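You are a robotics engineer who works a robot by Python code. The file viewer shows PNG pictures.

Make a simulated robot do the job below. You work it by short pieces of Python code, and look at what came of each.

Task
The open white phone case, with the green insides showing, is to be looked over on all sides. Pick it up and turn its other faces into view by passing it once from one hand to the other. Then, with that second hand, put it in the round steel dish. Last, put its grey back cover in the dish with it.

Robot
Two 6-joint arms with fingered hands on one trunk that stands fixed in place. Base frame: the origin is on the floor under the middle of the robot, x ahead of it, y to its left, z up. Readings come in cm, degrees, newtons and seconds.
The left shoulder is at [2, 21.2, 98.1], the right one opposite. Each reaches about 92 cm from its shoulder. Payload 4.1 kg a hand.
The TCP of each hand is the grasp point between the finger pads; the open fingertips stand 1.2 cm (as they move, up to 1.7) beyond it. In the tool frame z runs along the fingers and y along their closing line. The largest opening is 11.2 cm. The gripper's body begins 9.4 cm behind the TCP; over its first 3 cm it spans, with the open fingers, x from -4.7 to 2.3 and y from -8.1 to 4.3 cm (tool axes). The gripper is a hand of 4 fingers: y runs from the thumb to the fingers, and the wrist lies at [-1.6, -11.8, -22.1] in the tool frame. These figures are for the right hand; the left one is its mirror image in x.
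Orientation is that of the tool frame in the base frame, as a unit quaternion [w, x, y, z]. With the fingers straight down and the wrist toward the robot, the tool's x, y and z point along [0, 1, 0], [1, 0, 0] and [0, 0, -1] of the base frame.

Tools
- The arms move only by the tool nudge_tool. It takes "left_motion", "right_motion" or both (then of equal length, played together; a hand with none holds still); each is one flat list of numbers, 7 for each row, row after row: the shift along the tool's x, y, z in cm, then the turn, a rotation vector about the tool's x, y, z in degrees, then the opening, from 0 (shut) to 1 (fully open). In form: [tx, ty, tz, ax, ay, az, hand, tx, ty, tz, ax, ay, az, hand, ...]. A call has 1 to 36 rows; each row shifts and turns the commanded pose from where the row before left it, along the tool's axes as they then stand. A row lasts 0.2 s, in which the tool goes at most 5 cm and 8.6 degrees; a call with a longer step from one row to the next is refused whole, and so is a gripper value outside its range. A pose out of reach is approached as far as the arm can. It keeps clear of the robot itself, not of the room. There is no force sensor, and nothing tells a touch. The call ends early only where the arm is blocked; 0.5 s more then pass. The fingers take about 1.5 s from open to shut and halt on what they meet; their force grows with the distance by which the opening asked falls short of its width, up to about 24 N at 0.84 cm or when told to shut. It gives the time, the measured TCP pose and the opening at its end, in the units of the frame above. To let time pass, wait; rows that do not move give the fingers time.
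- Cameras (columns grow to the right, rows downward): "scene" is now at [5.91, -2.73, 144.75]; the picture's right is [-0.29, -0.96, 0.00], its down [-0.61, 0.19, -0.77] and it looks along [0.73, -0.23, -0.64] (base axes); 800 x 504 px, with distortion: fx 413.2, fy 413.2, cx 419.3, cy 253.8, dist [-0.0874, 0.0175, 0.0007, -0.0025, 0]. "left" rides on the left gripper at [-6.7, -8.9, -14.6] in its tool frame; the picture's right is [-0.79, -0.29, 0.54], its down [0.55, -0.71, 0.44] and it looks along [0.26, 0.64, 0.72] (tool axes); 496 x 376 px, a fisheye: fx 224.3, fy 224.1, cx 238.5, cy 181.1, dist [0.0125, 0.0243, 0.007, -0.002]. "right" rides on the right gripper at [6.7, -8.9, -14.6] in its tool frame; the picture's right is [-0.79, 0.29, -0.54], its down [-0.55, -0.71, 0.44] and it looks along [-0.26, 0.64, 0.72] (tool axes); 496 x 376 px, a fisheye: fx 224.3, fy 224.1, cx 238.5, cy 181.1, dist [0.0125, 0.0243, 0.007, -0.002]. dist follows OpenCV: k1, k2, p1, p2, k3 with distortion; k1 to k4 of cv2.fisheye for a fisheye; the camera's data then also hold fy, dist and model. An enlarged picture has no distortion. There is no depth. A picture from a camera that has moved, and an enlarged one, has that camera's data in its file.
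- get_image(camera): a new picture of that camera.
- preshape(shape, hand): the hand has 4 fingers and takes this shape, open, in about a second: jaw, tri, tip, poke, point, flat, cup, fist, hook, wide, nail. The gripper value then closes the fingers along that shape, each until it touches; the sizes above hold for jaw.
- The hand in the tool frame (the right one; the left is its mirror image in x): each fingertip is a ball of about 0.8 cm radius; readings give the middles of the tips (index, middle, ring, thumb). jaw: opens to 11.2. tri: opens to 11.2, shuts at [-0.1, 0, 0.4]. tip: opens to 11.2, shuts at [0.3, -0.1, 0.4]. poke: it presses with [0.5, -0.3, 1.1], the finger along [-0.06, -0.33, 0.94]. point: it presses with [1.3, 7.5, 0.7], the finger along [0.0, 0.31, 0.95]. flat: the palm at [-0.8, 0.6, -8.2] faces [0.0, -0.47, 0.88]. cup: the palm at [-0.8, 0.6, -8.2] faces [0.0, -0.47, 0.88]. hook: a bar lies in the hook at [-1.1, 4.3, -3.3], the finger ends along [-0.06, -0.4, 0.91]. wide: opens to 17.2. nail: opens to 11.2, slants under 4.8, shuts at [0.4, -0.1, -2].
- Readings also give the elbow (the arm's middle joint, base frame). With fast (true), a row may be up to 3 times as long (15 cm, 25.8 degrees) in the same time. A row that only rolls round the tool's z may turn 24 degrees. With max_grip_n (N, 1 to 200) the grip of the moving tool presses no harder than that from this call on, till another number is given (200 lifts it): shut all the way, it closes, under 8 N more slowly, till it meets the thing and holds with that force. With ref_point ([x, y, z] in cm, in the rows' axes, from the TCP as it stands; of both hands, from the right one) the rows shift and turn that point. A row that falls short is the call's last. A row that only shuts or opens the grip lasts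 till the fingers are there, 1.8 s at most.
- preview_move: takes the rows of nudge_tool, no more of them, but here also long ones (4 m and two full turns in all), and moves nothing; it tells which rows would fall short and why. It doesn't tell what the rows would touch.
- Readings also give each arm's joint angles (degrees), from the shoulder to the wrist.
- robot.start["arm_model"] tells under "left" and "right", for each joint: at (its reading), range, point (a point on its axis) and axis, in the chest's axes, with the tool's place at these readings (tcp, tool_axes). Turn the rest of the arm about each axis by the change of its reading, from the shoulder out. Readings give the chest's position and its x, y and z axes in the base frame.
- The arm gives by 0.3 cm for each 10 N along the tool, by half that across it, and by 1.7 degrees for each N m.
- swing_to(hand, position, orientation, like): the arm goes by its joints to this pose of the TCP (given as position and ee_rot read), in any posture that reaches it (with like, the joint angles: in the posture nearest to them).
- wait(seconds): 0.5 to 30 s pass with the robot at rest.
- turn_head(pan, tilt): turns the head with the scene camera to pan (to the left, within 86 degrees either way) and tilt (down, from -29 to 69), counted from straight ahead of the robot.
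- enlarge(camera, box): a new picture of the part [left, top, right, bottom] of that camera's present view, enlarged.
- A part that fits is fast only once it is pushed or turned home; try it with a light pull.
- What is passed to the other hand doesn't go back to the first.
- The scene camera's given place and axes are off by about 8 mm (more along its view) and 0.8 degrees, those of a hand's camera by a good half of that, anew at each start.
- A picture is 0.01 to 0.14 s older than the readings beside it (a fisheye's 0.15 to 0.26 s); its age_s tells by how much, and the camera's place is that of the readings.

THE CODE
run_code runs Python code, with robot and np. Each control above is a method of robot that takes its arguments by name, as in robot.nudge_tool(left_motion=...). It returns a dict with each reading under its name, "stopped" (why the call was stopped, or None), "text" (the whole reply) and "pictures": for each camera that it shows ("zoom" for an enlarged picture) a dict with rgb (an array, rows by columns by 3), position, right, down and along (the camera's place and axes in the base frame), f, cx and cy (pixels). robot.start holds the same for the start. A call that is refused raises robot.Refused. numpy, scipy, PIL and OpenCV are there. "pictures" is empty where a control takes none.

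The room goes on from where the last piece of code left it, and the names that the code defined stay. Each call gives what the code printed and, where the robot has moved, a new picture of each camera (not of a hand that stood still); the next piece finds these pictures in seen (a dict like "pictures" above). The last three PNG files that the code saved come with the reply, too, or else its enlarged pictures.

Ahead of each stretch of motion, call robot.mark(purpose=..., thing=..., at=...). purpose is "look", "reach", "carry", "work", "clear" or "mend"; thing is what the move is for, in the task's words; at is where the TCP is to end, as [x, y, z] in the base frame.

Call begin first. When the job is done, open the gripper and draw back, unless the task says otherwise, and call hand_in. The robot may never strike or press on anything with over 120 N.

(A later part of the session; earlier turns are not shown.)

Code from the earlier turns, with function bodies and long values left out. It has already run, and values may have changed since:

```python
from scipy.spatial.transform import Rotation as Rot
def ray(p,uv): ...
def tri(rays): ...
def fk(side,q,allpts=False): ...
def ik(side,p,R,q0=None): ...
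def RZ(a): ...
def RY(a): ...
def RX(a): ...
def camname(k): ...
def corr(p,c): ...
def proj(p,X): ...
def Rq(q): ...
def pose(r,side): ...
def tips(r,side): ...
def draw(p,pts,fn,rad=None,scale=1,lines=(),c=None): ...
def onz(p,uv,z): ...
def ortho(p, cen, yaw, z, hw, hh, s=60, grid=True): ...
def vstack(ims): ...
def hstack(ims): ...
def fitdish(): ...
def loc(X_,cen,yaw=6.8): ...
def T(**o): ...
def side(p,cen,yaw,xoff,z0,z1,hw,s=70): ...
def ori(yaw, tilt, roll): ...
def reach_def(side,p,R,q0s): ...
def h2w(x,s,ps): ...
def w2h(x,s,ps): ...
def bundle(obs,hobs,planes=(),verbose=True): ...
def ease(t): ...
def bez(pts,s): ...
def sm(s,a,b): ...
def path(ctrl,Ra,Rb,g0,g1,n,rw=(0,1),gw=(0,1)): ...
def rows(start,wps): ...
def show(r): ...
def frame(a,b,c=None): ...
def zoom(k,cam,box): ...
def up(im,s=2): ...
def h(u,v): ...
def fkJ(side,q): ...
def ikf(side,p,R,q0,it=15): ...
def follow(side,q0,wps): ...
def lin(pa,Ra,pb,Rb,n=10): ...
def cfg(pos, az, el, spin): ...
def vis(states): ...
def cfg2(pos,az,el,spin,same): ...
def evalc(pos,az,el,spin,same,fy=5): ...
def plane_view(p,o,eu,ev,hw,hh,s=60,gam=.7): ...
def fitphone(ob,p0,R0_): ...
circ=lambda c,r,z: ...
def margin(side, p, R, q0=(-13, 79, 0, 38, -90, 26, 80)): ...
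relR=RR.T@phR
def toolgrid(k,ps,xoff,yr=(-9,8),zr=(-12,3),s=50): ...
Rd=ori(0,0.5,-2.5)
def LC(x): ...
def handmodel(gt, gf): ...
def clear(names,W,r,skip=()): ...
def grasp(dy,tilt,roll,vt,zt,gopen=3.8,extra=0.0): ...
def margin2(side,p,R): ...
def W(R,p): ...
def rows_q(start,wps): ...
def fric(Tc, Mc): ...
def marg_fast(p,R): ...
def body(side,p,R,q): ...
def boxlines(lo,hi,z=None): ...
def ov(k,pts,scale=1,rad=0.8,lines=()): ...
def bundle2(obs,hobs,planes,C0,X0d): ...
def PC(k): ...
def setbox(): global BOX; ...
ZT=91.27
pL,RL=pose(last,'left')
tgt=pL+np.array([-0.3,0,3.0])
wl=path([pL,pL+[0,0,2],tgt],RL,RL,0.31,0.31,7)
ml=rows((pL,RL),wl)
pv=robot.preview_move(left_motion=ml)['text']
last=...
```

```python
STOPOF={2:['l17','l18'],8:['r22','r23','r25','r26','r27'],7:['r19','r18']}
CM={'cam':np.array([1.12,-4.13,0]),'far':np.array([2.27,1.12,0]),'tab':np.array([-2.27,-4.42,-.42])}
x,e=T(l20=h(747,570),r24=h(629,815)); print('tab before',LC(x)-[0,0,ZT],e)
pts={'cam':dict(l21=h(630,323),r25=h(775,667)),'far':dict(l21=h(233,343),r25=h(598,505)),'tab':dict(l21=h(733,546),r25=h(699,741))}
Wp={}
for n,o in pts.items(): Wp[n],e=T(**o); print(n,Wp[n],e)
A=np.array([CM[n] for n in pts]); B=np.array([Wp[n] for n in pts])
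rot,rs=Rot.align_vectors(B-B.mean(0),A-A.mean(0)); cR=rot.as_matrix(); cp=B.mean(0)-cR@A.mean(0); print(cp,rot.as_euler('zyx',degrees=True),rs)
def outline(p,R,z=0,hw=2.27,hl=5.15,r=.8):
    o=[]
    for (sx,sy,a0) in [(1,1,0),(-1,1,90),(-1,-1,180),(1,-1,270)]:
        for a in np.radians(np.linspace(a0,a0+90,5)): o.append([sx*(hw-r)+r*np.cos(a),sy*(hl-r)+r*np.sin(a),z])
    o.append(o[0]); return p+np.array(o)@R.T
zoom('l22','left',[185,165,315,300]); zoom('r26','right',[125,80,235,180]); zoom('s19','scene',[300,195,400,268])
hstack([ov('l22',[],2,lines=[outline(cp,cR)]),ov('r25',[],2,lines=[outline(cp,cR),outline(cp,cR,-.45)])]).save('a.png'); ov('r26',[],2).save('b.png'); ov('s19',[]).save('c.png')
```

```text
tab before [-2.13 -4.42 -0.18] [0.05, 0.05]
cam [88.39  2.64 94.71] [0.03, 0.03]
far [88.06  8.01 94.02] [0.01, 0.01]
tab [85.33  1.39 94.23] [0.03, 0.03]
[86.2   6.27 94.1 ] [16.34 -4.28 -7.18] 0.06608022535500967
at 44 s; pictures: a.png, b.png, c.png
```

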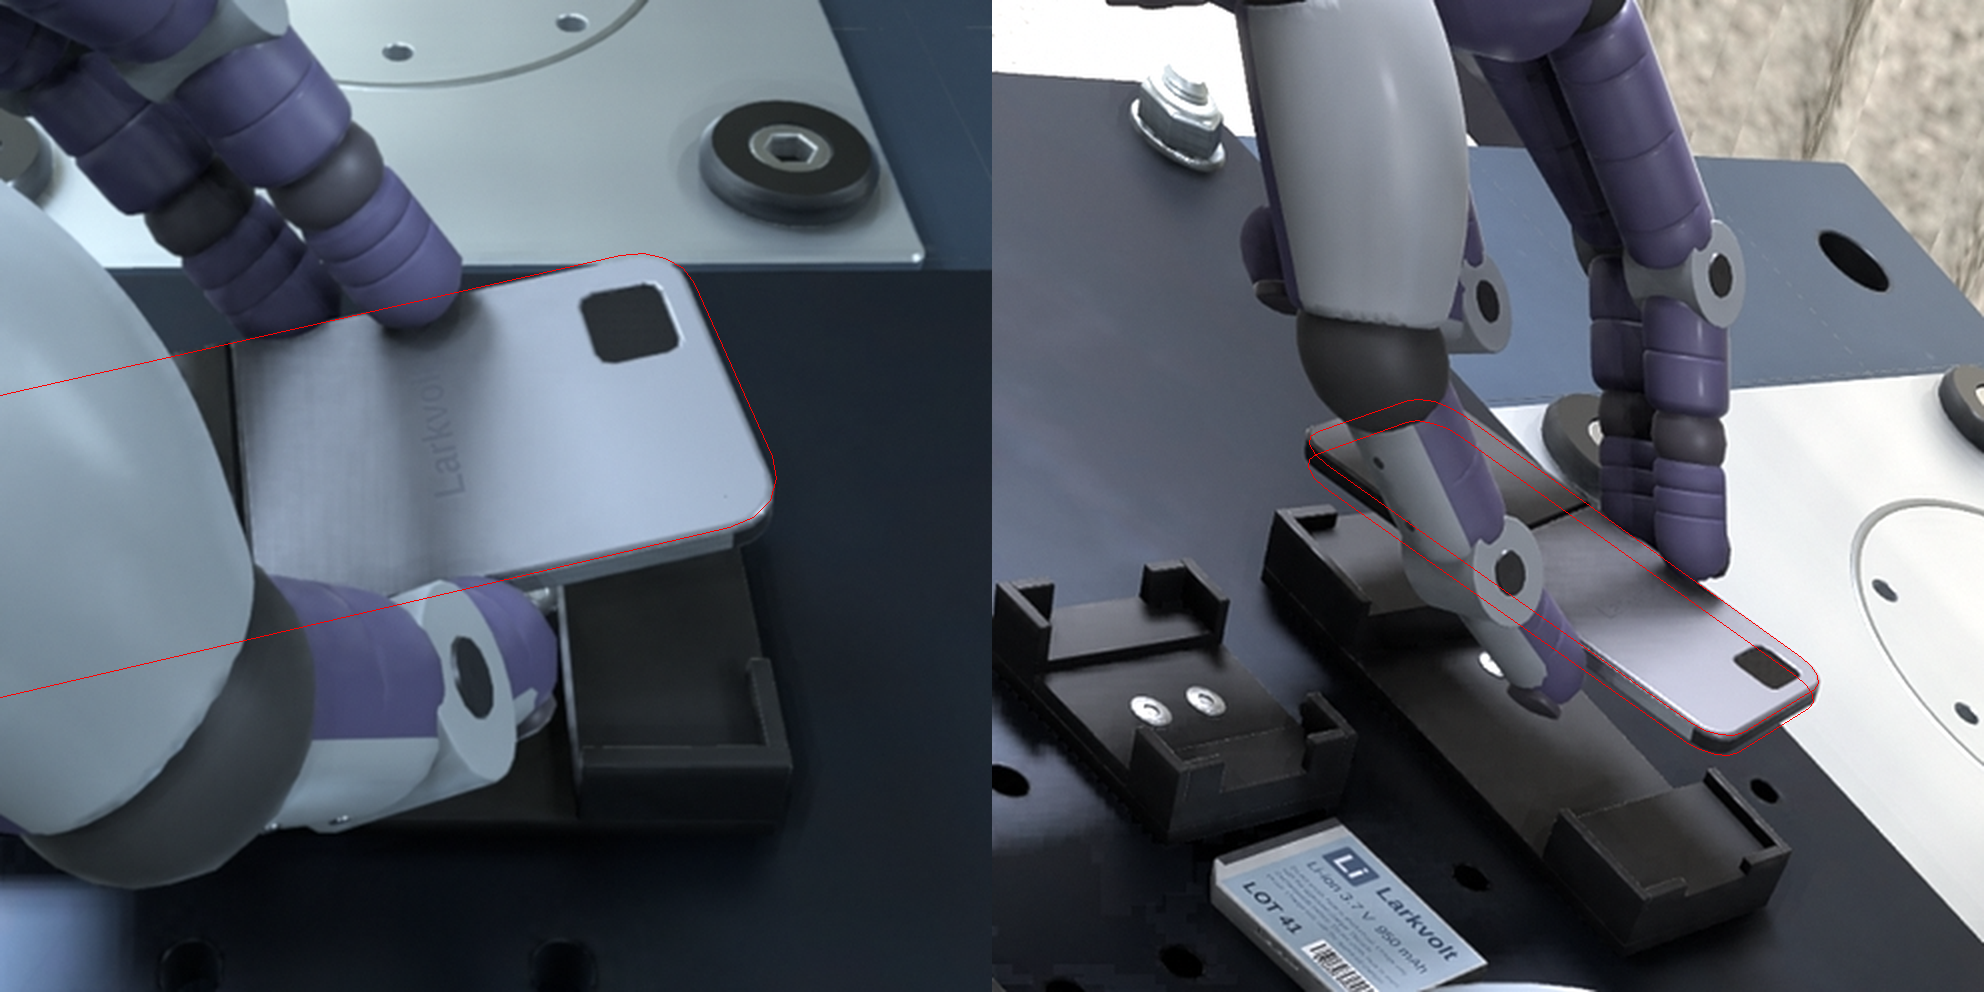

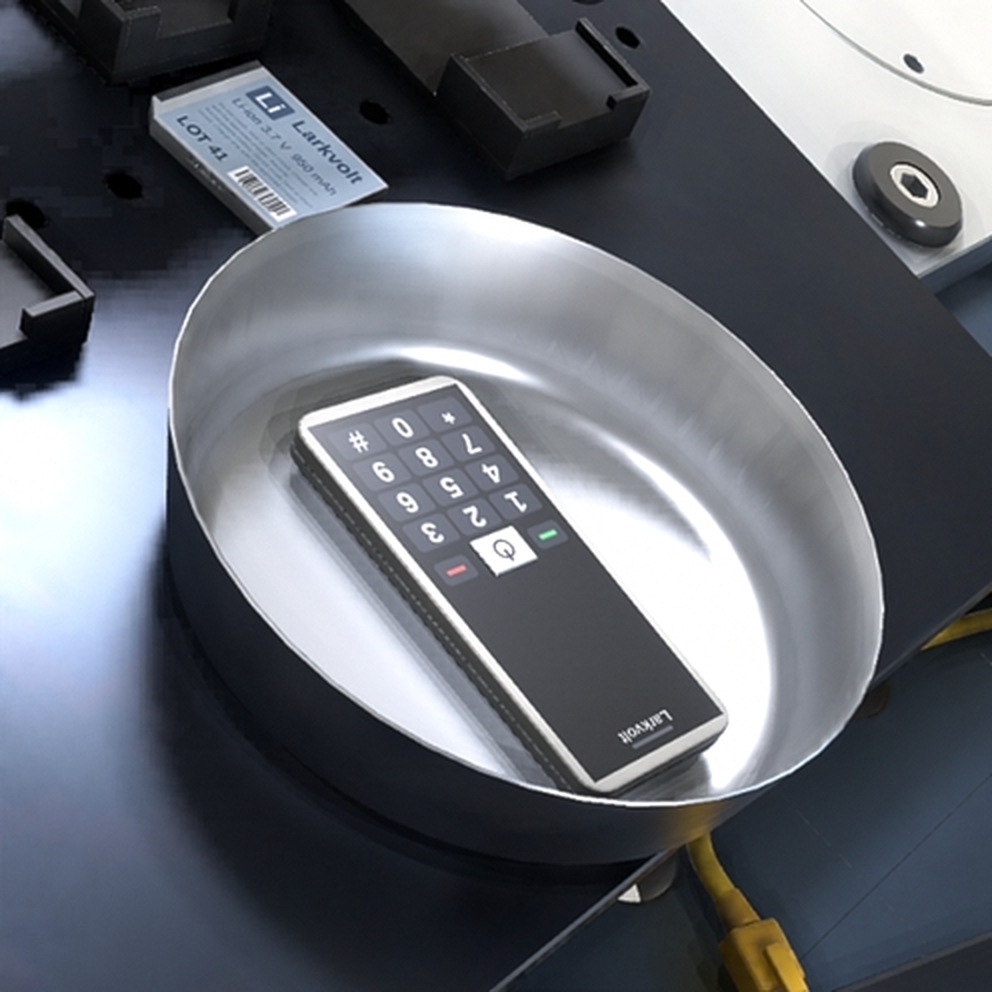

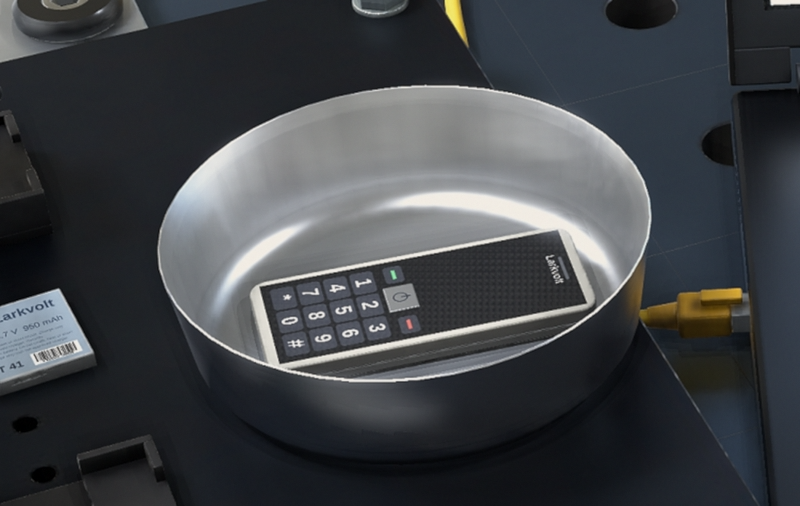

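```python
rim={'s19':[(159,250),(185,187),(270,120),(430,85),(550,107),(630,163),(651,218),(615,290),(530,347),(380,381),(265,364),(185,312)],
     'r26':[h(*a) for a in [(168,400),(200,295),(280,228),(400,203),(560,235),(720,320),(840,460),(884,610),(850,720),(760,788),(640,806),(480,773),(330,680),(215,545)]]}
D=fitdish()
ob={'s19':{'1':(363,282),'5':(343,310),'0':(290,320),'#':(296,344),'*':(286,297),'grn':(394,274),'red':(409,324),'pwr':(401,298),'3':(378,326)},
    'r26':{n:h(*uv) for n,uv in {'1':(516,501),'5':(451,486),'0':(403,428),'#':(358,440),'*':(448,418),'grn':(547,535),'red':(456,570),'pwr':(503,550),'3':(433,532)}.items()}}
php,phR=fitphone(ob,np.array([75.5,-10,91]),Rd@relR); PY=np.degrees(np.arctan2(phR[1,0],phR[0,0]))-90; print(php,PY,phR.round(3))
pL,RL=pose(last,'left'); coff=RL.T@(cp-pL); crel=RL.T@cR; print(coff,crel)
def dishclear(Wd,r):
    rho=np.linalg.norm(Wd[:,:2]-D[:2],axis=1); z=Wd[:,2]
    a=np.array([6.8,D[2]-3.5]); b=np.array([D[3],D[2]]); Q=np.c_[rho,z]; t=np.clip((Q-a)@(b-a)/((b-a)@(b-a)),0,1)
    d=np.linalg.norm(Q-(a+t[:,None]*(b-a)),axis=1); out=(z<D[2])&(rho>a[0]+t*(b[0]-a[0]))
    return np.minimum(np.where(out,-d,d),z-(D[2]-4.2))-r
def place(du,dv,dyaw,slant,pitch,gap):
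    Rc=RZ(PY+dyaw)@RX(slant)@RY(pitch); low=outline(np.zeros(3),Rc,-.45)[:,2].min()
    pc_=php+RZ(PY)@np.array([du,dv,0]); pc_[2]=php[2]+gap-low
    R=Rc@crel.T; p=pc_-R@coff; res={}
    for nm,(a,b) in {'c':(2.87,2.9),'o':(3.9,3.9)}.items():
        n,c,r=handmodel(a,b); d=dishclear(p+c@R.T,r)
        res[nm]=sorted([(round(float(min(d[i] for i,m_ in enumerate(n) if m_==k)),2),k) for k in set(n)])[:4]
    return p,R,pc_,res,dishclear(outline(pc_,Rc,-.45),0).min()
for a in [(0,0,0,0,0,.3),(0,0,0,5,0,.2),(0,0,0,8,0,.15),(0,-.5,0,5,0,.2),(0.3,-.5,0,5,0,.2),(0,0,0,12,0,.1),(0,-.5,0,5,3,.2)]:
    p,R,pc_,res,cd=place(*a); q,e=ikf('left',p,R,(-30,65,0,60,-70,30,100),60); print(a,p,pc_[2].round(2),q.round(0),round(e,2),res,round(cd,2))
```

```text
[ 75.89 -10.25  93.66   7.47] 0.12809196867560324
res 1.5031431517185752
[ 75.72 -10.44  90.96] 0.2907535388222442 [[-0.01 -1.    0.01]
 [ 1.   -0.01 -0.  ]
 [ 0.    0.01  1.  ]]
[ 0.75  0.17 -0.  ] [[-0.01  0.88 -0.47]
 [ 0.98  0.1   0.18]
 [ 0.2  -0.46 -0.87]]
(0, 0, 0, 0, 0, 0.3) [ 75.56 -11.12  92.03] 91.71 [-23.  63.   0.  69. -91.  12. 112.] 0.0 {'c': [(0.8, 'Ttip'), (1.17, 'thumb'), (1.32, 'Mtip'), (1.52, 'tbase')], 'o': [(0.6, 'Ttip'), (0.72, 'thumb'), (0.94, 'thub'), (1.48, 'tbase')]} 1.36
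(0, 0, 0, 5, 0, 0.2) [ 75.56 -11.15  92.31] 92.06 [-26.  64.   0.  65. -77.  18.  96.] 0.0 {'c': [(1.05, 'Ttip'), (1.35, 'thumb'), (1.68, 'thub'), (1.69, 'Mtip')], 'o': [(0.83, 'Ttip'), (0.88, 'thumb'), (1.01, 'thub'), (1.87, 'Mtip')]} 1.4
(0, 0, 0, 8, 0, 0.15) [ 75.56 -11.16  92.49] 92.27 [-27.  65.   0.  62. -71.  22.  89.] 0.0 {'c': [(1.21, 'Ttip'), (1.48, 'thumb'), (1.69, 'thub'), (1.92, 'Mtip')], 'o': [(0.94, 'thumb'), (0.99, 'Ttip'), (1.02, 'thub'), (2.1, 'Mtip')]} 1.44
(0, -0.5, 0, 5, 0, 0.2) [ 75.56 -11.65  92.31] 92.06 [-26.  65.   0.  64. -75.  19.  95.] 0.0 {'c': [(1.05, 'Ttip'), (1.35, 'thumb'), (1.53, 'thub'), (1.69, 'Mtip')], 'o': [(0.83, 'Ttip'), (0.85, 'thumb'), (0.88, 'thub'), (1.87, 'Mtip')]} 0.93
(0.3, -0.5, 0, 5, 0, 0.2) [ 75.86 -11.65  92.31] 92.06 [-26.  66.   0.  62. -72.  19.  92.] 0.0 {'c': [(1.05, 'Ttip'), (1.61, 'thumb'), (1.69, 'Mtip'), (1.81, 'thub')], 'o': [(0.83, 'Ttip'), (1.14, 'thumb'), (1.16, 'thub'), (1.87, 'Mtip')]} 0.95
(0, 0, 0, 12, 0, 0.1) [ 75.56 -11.18  92.74] 92.57 [-29.  67.   0.  58. -66.  27.  81.] 0.0 {'c': [(1.43, 'Ttip'), (1.59, 'thumb'), (1.71, 'thub'), (2.24, 'Mtip')], 'o': [(1.04, 'thub'), (1.04, 'thumb'), (1.21, 'Ttip'), (2.43, 'Mtip')]} 1.51
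(0, -0.5, 0, 5, 3, 0.2) [ 75.58 -11.65  92.41] 92.14 [-28.  67.   0.  55. -54.  24.  75.] 0.0 {'c': [(1.28, 'Ttip'), (1.62, 'thumb'), (1.64, 'Mtip'), (1.67, 'thub')], 'o': [(1.03, 'thub'), (1.06, 'thumb'), (1.12, 'Ttip'), (1.76, 'Mtip')]} 0.95
at 44 s; pictures: none, as the robot has not moved
```

```python
pf,Rf,pcf,res,cd=place(0.05,0,0,2.5,0.5,0.25); print(pf,pcf,res)
ab=pf+[0,0,2.3]
wl=path([pL,pL+[-2,-2,3.5],ab+[0,1.0,7.5],ab],RL,Rf,0.31,0.31,20,rw=(0.05,.9))
ql,e=follow('left',last['left_joint angles'],wl+[(pf,Rf,0)]); print(e); print(ql[::2].round(0),ql[-1].round(0))
n_,c_,r_=handmodel(2.87,2.9)
def rimdist(Wd,r):
    rho=np.linalg.norm(Wd[:,:2]-D[:2],axis=1); return (np.hypot(rho-D[3],np.maximum(Wd[:,2]-D[2],0))-r).min()
def dense(o): return np.vstack([a+(b-a)*np.linspace(0,1,6)[:,None] for a,b in zip(o[:-1],o[1:])])
print([(round(float(rimdist(a+c_@b.T,r_)),1),round(float(rimdist(dense(outline(a+b@coff,b@crel,-.45)),0)),1)) for a,b,_ in wl])
a=body('left',*wl[-1][:2],ql[-2]); b=body('right',*pose(last,'right'),last['right_joint angles']); print(np.linalg.norm(a[:,None]-b[None],axis=2).min())
ml=rows((pL,RL),wl); pv=robot.preview_move(left_motion=ml)['text']; print(pv)
```

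```text
[ 75.61 -11.14  92.19] [ 75.77 -10.44  91.9 ] {'c': [(0.96, 'Ttip'), (1.35, 'thumb'), (1.49, 'Mtip'), (1.74, 'thub')], 'o': [(0.76, 'Ttip'), (0.93, 'thumb'), (1.05, 'thub'), (1.66, 'Mtip')]}
0.018893841337923437
[[-14.  71.   0.  39. -47.  19.  74.]
 [-14.  70.   0.  41. -49.  18.  76.]
 [-15.  67.   0.  45. -52.  18.  78.]
 [-17.  65.   0.  48. -53.  19.  79.]
 [-19.  63.   0.  51. -52.  20.  77.]
 [-22.  62.   0.  53. -52.  21.  75.]
 [-24.  62.   0.  55. -51.  22.  74.]
 [-26.  62.   0.  57. -53.  22.  75.]
 [-27.  62.   0.  59. -57.  21.  78.]
 [-27.  63.   0.  61. -62.  19.  83.]
 [-27.  63.   0.  62. -65.  19.  86.]] [-25.  64.   0.  66. -77.  16.  98.]
[(7.6, 7.3), (7.4, 7.0), (7.0, 6.5), (6.5, 5.8), (5.8, 5.0), (4.9, 4.3), (4.0, 3.8), (3.3, 3.8), (3.0, 4.0), (3.2, 4.2), (3.9, 4.3), (3.8, 4.2), (3.8, 4.1), (4.0, 3.8), (4.2, 3.2), (3.8, 2.8), (3.1, 2.5), (2.6, 2.1), (2.4, 1.9), (2.3, 1.9)]
14.188927933472964
rows 20 max step 1.71 max turn 1.73
every row is in reach
left fingertips at the last pose, as now bent (base frame): [[77.9, -11.9, 95.0], [78.7, -10.2, 94.2], [72.0, -6.3, 98.6], [73.0, -11.7, 93.8]]
at 44 s; pictures: scene
```

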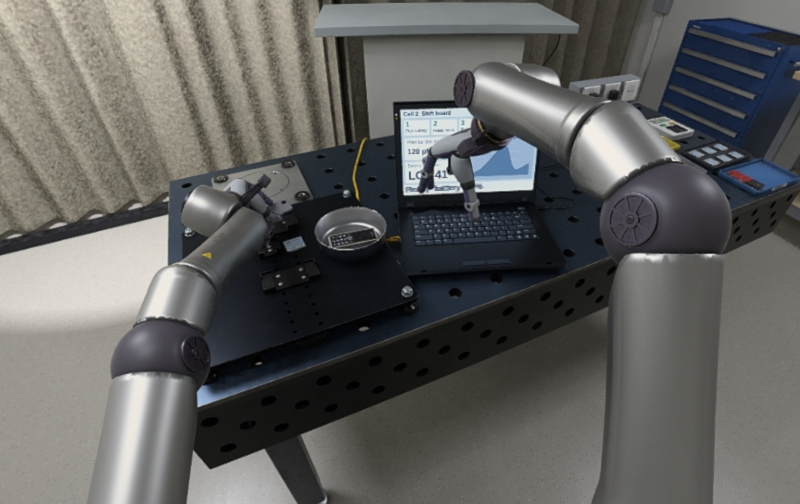

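```python
robot.mark(purpose='carry',thing='grey back cover, to the round steel dish',at=ab.round(1).tolist())
last=robot.nudge_tool(left_motion=ml); show(last); r15=last; print(ab,np.degrees(Rot.from_matrix(pose(last,'left')[1].T@Rf).as_rotvec()))
pL,RL=pose(last,'left'); o1=outline(pL+RL@coff,RL@crel)
zoom('l23','left',[185,165,315,300]); zoom('r27','right',[120,65,235,180]); zoom('s20','scene',[300,190,400,268])
ov('l23',[],2,lines=[o1]).save('a.png'); ov('r27',[],2,lines=[o1]).save('b.png'); ov('s20',[],lines=[o1]).save('c.png')
```

```text
stopped: None t 48.6
left [75.69, -11.19, 94.57] [0.224, 0.665, 0.707, -0.089] w 3.79 [[-0.83, 2.11, 0.34], [1.05, 2.87, 0.49], [2.66, -2.42, -6.29], [0.04, -2.87, 0.34]] [-26.7, 63.4, 0.0, 61.9, -63.9, 18.8, 85.7] [33.04, 11.24, 116.15]
right [63.08, -27.04, 105.18] [-0.001, 0.56, 0.828, -0.002] w 11.21 [[1.19, 6.4, 0.36], [-1.11, 6.43, 0.4], [-2.68, -2.1, -4.47], [0.04, -6.39, 0.16]] [-5.9, 30.6, 0.0, 66.0, -9.1, 50.3, -18.4] [24.23, -29.31, 127.05]
[ 75.61 -11.14  94.49] [0.02 0.31 0.11]
at 49 s; pictures: scene, left, a.png, b.png, c.png
```

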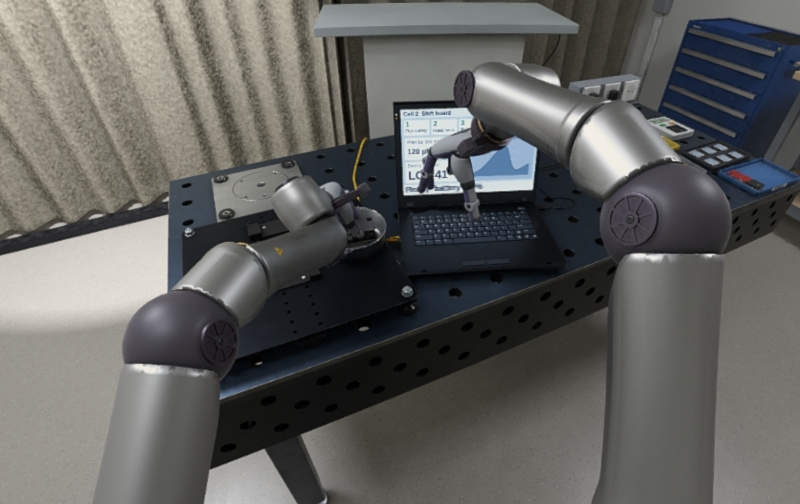

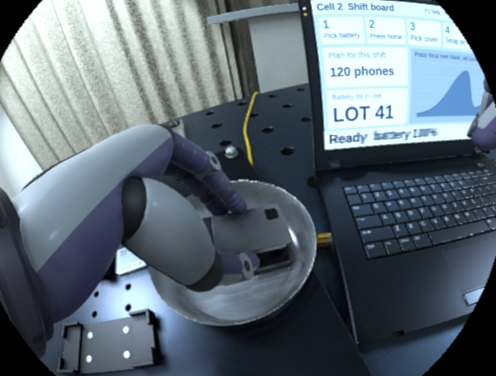

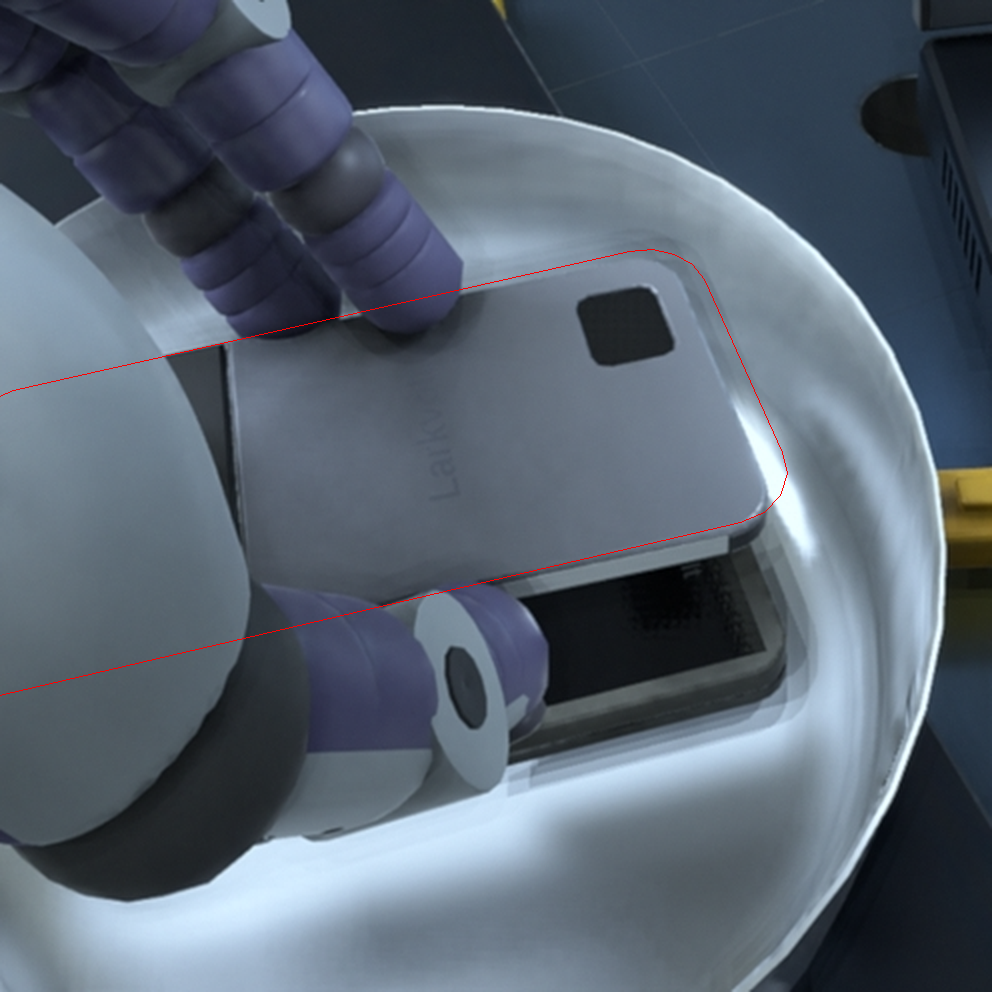

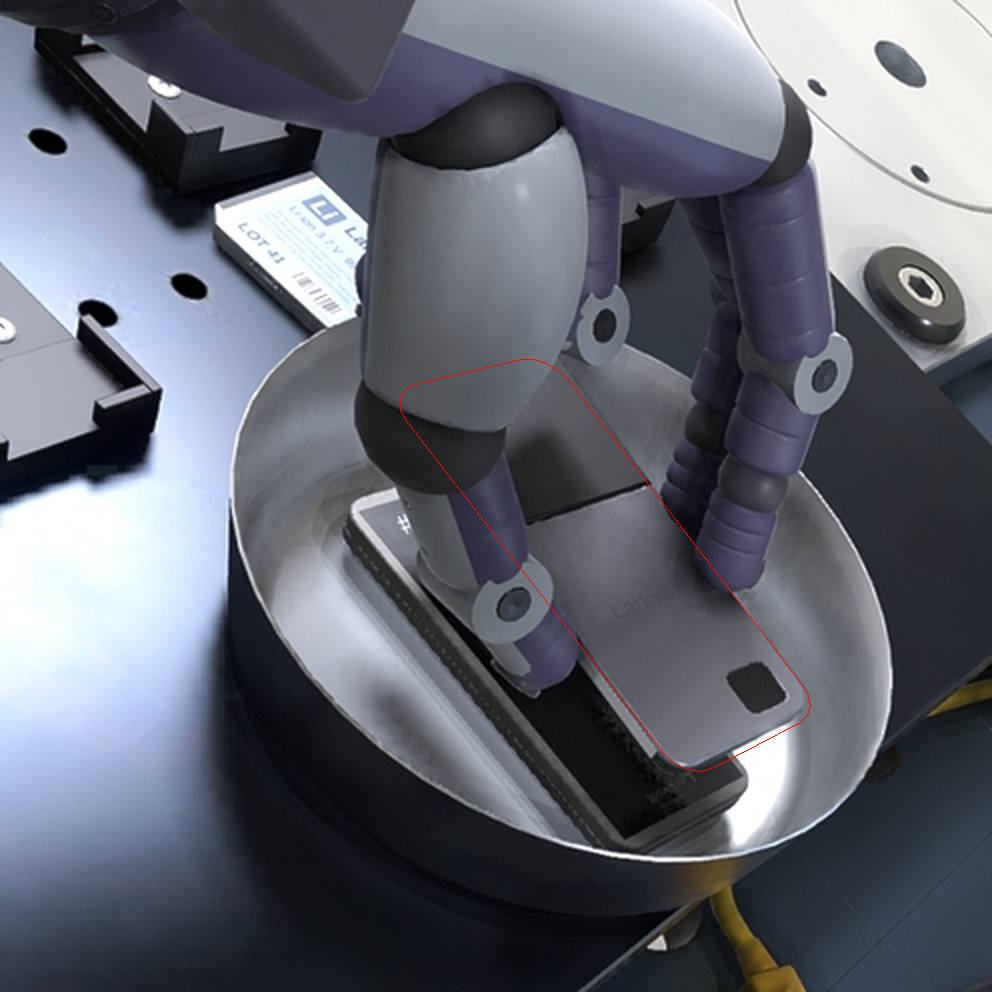

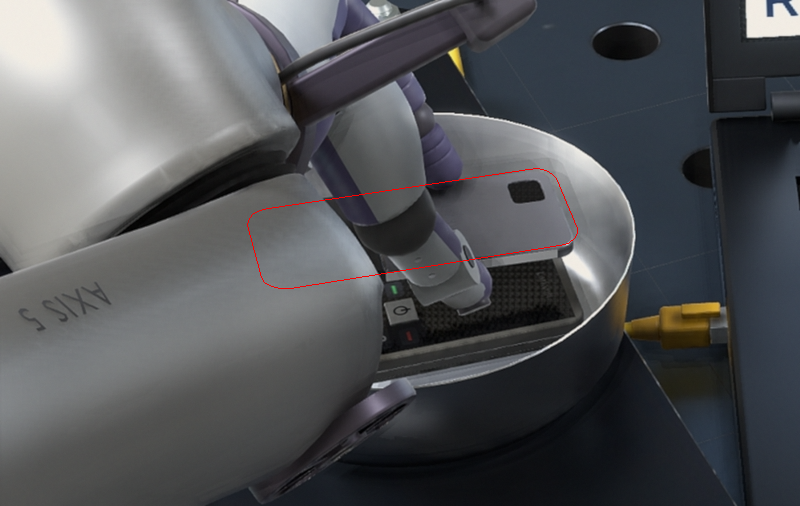

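```python
pts={'cam':dict(l23=h(626,326),r27=h(757,687)),'far':dict(l23=h(226,344),r27=h(650,485)),'tab':dict(l23=h(729,552),r27=h(655,758))}
for n,o in pts.items(): Wp[n],e=T(**o); print(n,Wp[n],e)
B=np.array([Wp[n] for n in pts]); rot,rs=Rot.align_vectors(B-B.mean(0),A-A.mean(0)); cR=rot.as_matrix(); cp=B.mean(0)-cR@A.mean(0); print(cp,rot.as_euler('zyx',degrees=True),rs)
low=outline(cp,cR,-.45)[:,2]; print(low.min(),low.max(),php)
dz=-(low.min()-php[2]-0.22); tgt=pL+np.array([php[0]-cp[0],php[1]-cp[1],dz]); print(tgt,pL)
assert np.linalg.norm((tgt-pL)[:2])<0.6 and -2.7<dz<-1.5
wl=path([pL,tgt+[0,0,1],tgt],RL,RL,0.31,0.31,6); ml=rows((pL,RL),wl)
robot.mark(purpose='carry',thing='grey back cover, into the round steel dish',at=tgt.round(1).tolist())
last=robot.nudge_tool(left_motion=ml); show(last); r16=last
zoom('l24','left',[185,165,315,300]); zoom('r28','right',[125,80,230,180]); zoom('s21','scene',[320,205,400,262])
ov('l24',[],2).save('a.png'); ov('r28',[],2).save('b.png'); ov('s21',[]).save('c.png')
```

```text
cam [ 76.96 -14.44  94.03] [0.04, 0.04]
far [78.14 -9.1  94.27] [0.02, 0.02]
tab [ 73.66 -14.72  93.62] [0.07, 0.07]
[ 75.86 -10.29  94.23] [0.54 0.15 2.54] 0.09310534572246712
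93.54430141234506 94.00784070873307 [ 75.72 -10.44  90.96]
[ 75.55 -11.34  92.21] [ 75.69 -11.19  94.57]
rows 6 max step 0.57 max turn 0.0
stopped: None t 50.1
left [75.65, -11.41, 92.25] [0.224, 0.665, 0.707, -0.089] w 3.79 [[-0.83, 2.11, 0.34], [1.05, 2.87, 0.49], [2.66, -2.42, -6.29], [0.04, -2.87, 0.34]] [-25.0, 64.2, 0.0, 65.6, -77.2, 15.9, 98.5] [33.87, 11.64, 115.39]
right [63.07, -27.04, 105.18] [-0.001, 0.56, 0.828, -0.002] w 11.21 [[1.19, 6.4, 0.36], [-1.11, 6.43, 0.4], [-2.68, -2.1, -4.47], [0.04, -6.39, 0.16]] [-5.9, 30.6, 0.0, 66.0, -9.1, 50.3, -18.4] [24.23, -29.31, 127.05]
at 50 s; pictures: scene, left, a.png, b.png, c.png
```

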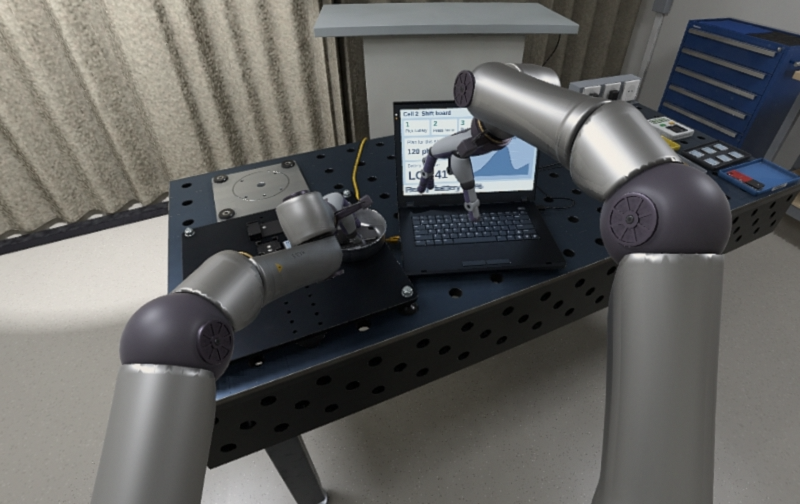

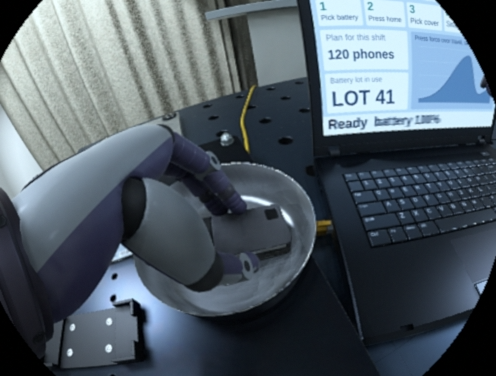

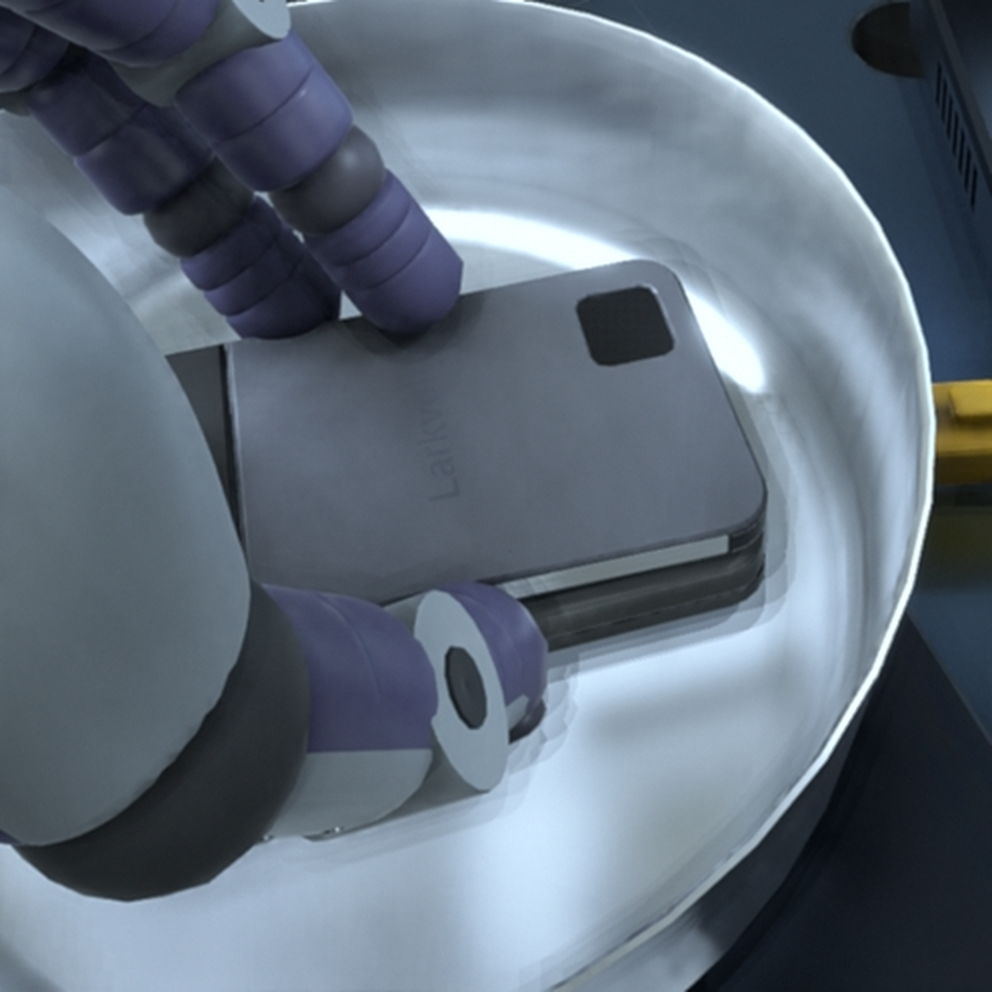

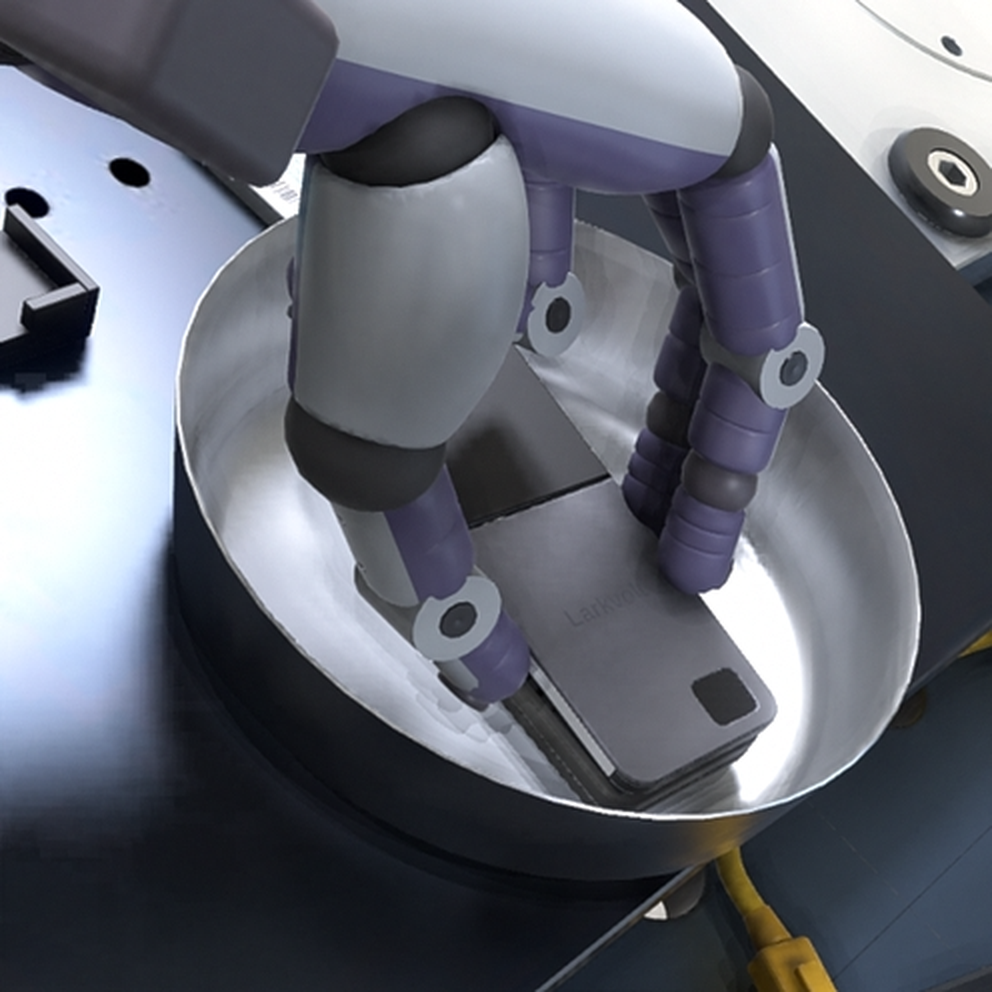

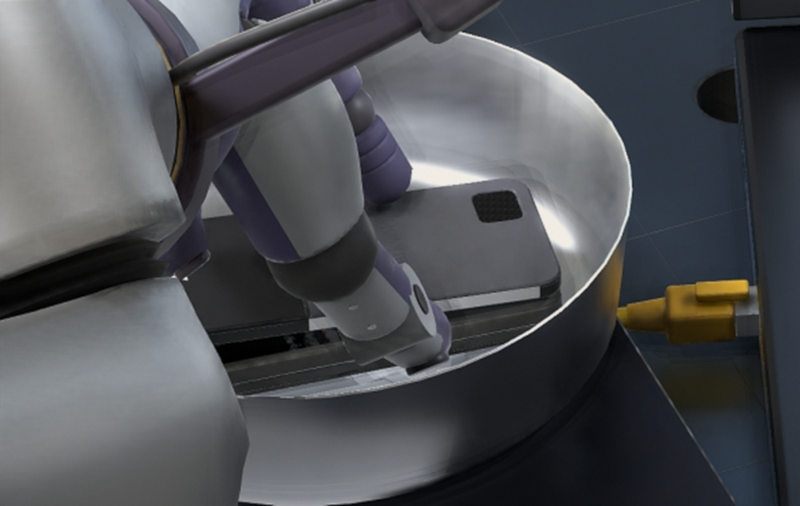

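```python
robot.mark(purpose='clear',thing='grey back cover',at=last['left_position'])
last=robot.nudge_tool(left_motion=[0,0,0,0,0,0,0.49]); show(last); r17=last
zoom('l25','left',[185,165,315,300]); zoom('r29','right',[125,80,230,180]); zoom('s22','scene',[320,205,400,262])
ov('l25',[],2).save('a.png'); ov('r29',[],2).save('b.png'); ov('s22',[]).save('c.png')
```

```text
stopped: None t 51.5
left [75.64, -11.43, 92.27] [0.224, 0.665, 0.707, -0.089] w 5.46 [[-0.97, 3.5, 0.26], [1.13, 3.43, 0.42], [2.68, -2.18, -4.66], [-0.08, -3.73, 0.29]] [-25.0, 64.2, 0.0, 65.6, -77.1, 15.9, 98.5] [33.87, 11.64, 115.39]
right [63.07, -27.04, 105.18] [-0.001, 0.56, 0.828, -0.002] w 11.21 [[1.19, 6.4, 0.36], [-1.11, 6.43, 0.4], [-2.68, -2.1, -4.47], [0.04, -6.39, 0.16]] [-5.9, 30.6, 0.0, 66.0, -9.1, 50.3, -18.4] [24.23, -29.31, 127.05]
at 52 s; pictures: scene, left, a.png, b.png, c.png
```

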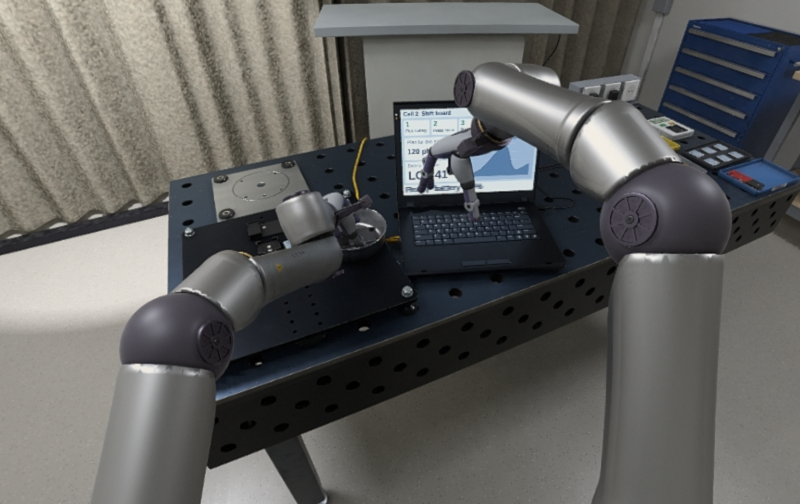

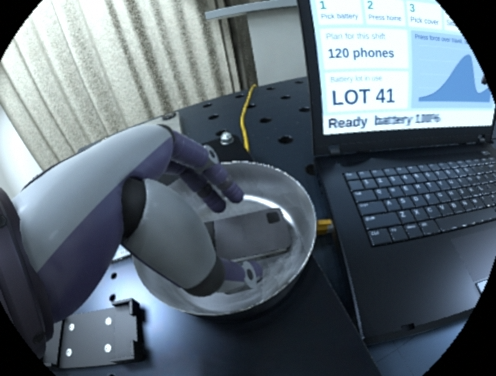

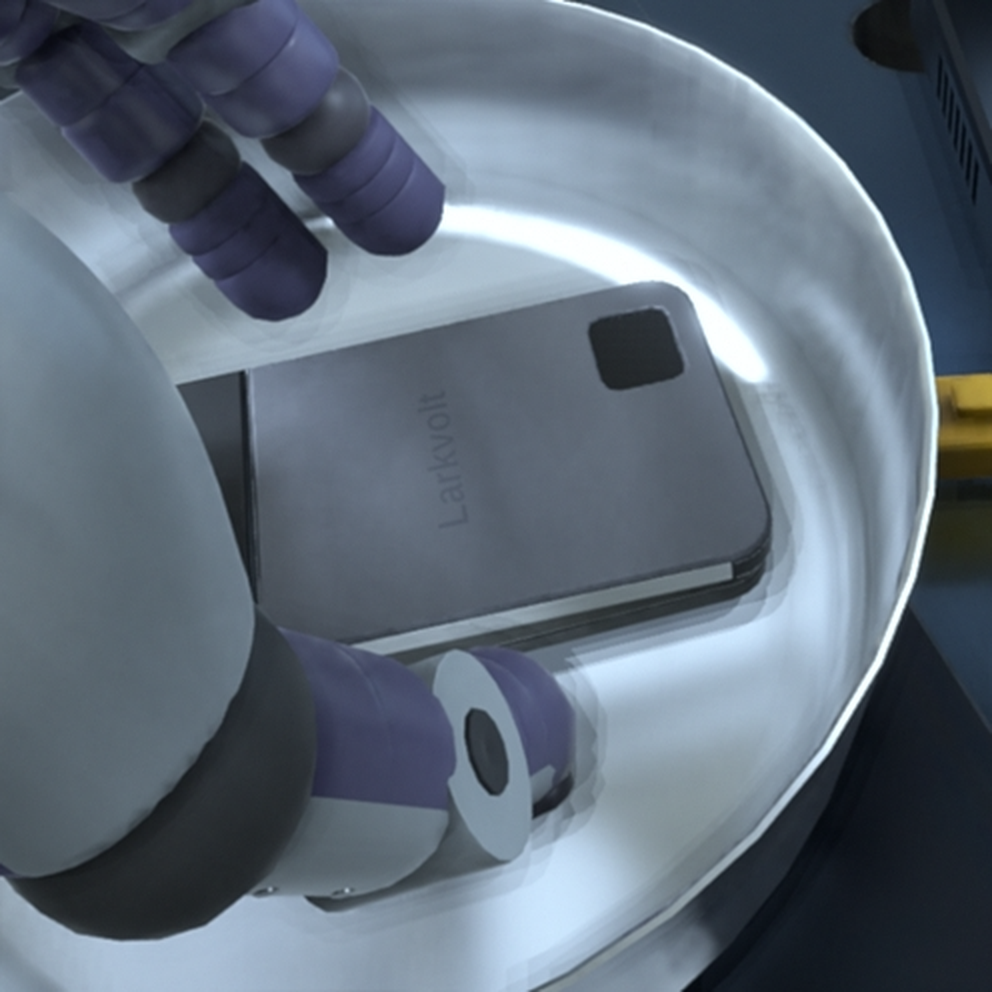

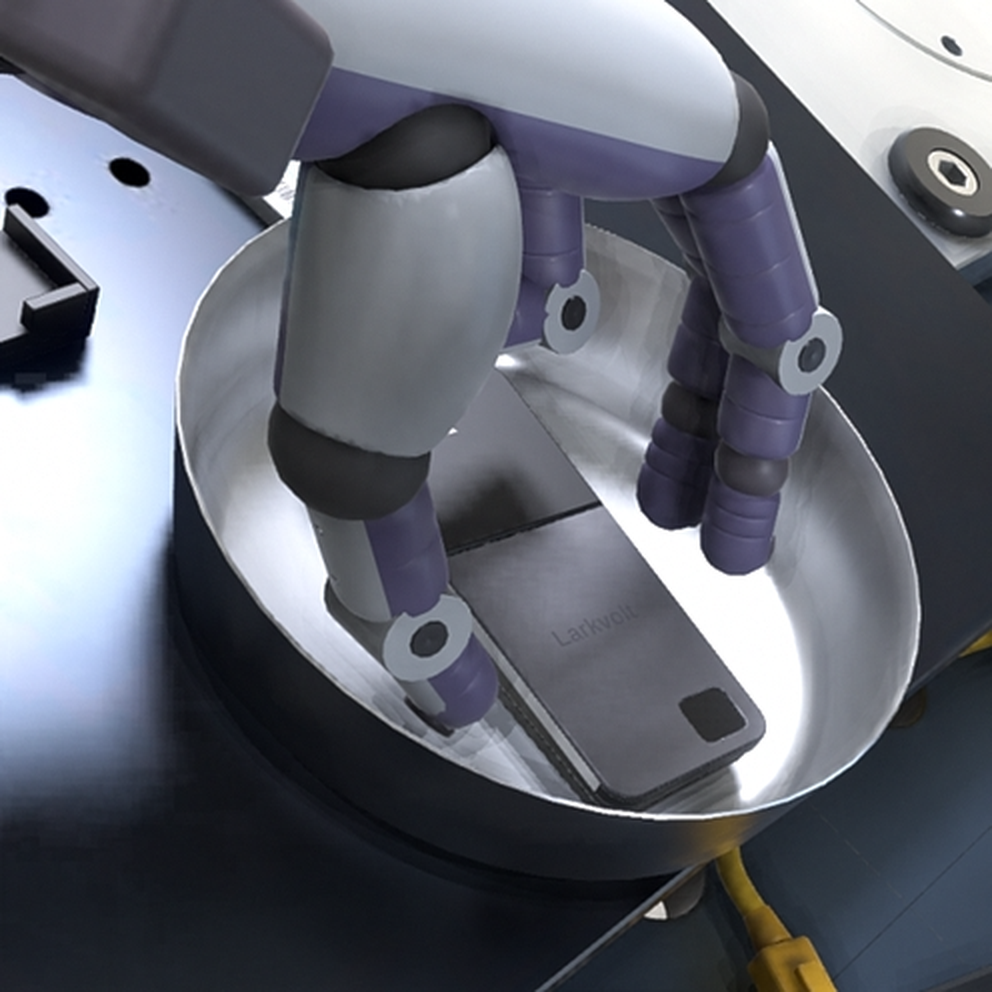

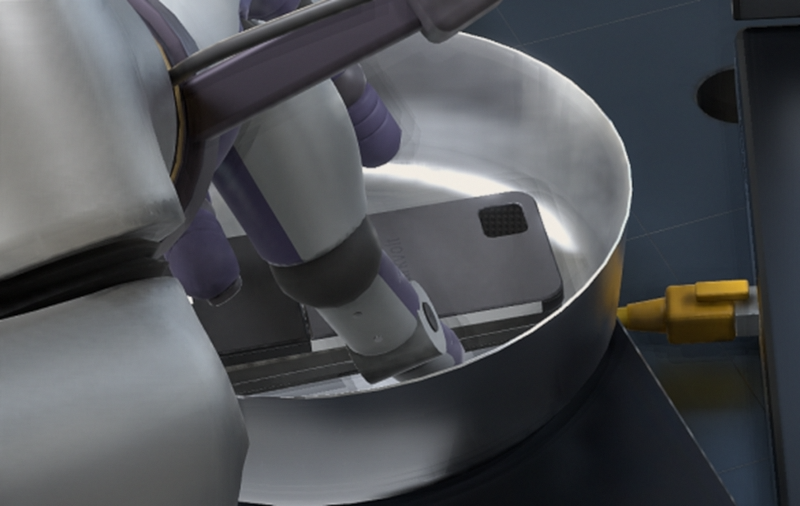

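```python
pL,RL=pose(last,'left'); end=np.array([68,5,106.]); Re_=ori(5,0,12)
wl=path([pL,pL+[0,0,9],pL+[-1,3,14],end],RL,Re_,0.49,1.0,16,rw=(0.3,1),gw=(0.45,1))
ql,e=follow('left',last['left_joint angles'],wl); print(e,ql[::2].round(0))
cl=[]
for a,b,g in wl:
    n_,c_,r_=handmodel(g*5.6+1.0,g*5.6+0.9); cl.append(round(float(rimdist(a+c_@b.T,r_)),1))
print(cl)
dm=min(np.linalg.norm(body('left',a,b,q)[:,None]-body('right',*pose(last,'right'),last['right_joint angles'])[None],axis=2).min() for (a,b,_),q in zip(wl,ql[1:])); print(dm)
ml=rows((pL,RL),wl); pv=robot.preview_move(left_motion=ml)['text']; print(pv)
if pv.startswith('every row is in reach') and e<.05 and min(cl)>0.8 and dm>11 and np.abs(ql[:,5]).min()>12:
    robot.mark(purpose='clear',thing='grey back cover and dish',at=end.tolist())
    last=robot.nudge_tool(left_motion=ml); show(last); r18=last
    zoom('r30','right',[125,80,230,180]); zoom('s23','scene',[235,195,405,302])
    ov('r30',[],2).save('b.png'); ov('s23',[]).save('c.png')
```

```text
0.017334782898208858 [[-25.  64.   0.  66. -77.  16.  98.]
 [-26.  64.   0.  64. -71.  17.  92.]
 [-28.  63.   0.  59. -57.  21.  79.]
 [-29.  60.   0.  55. -45.  27.  67.]
 [-29.  56.   0.  54. -38.  34.  58.]
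 [-28.  51.   0.  57. -36.  39.  53.]
 [-27.  47.   0.  60. -35.  43.  49.]
 [-26.  44.   0.  62. -34.  46.  47.]
 [-26.  43.   0.  63. -34.  47.  46.]]
[1.1, 1.4, 1.9, 2.9, 4.1, 5.7, 7.2, 8.3, 9.4, 10.6, 11.3, 12.0, 12.4, 12.8, 13.1, 13.2]
13.606342313100273
rows 16 max step 2.48 max turn 2.31
every row is in reach
left fingertips at the last pose, as now bent (base frame): [[71.4, 4.3, 105.9], [71.3, 6.3, 105.4], [65.3, 8.4, 110.1], [64.2, 4.6, 105.8]]
stopped: None t 55.2
left [67.95, 4.9, 106.07] [0.078, 0.671, 0.734, -0.071] w 11.09 [[-1.22, 6.25, 0.47], [1.1, 6.38, 0.43], [2.7, -2.25, -4.57], [0.09, -6.42, 0.23]] [-26.1, 43.1, 0.0, 63.2, -34.6, 47.2, 46.3] [27.46, 18.22, 125.49]
right [63.07, -27.05, 105.18] [-0.001, 0.56, 0.828, -0.001] w 11.21 [[1.19, 6.4, 0.36], [-1.11, 6.43, 0.4], [-2.68, -2.1, -4.47], [0.04, -6.39, 0.16]] [-5.9, 30.6, 0.0, 66.0, -9.1, 50.3, -18.4] [24.23, -29.31, 127.05]
at 55 s; pictures: scene, left, b.png, c.png
```

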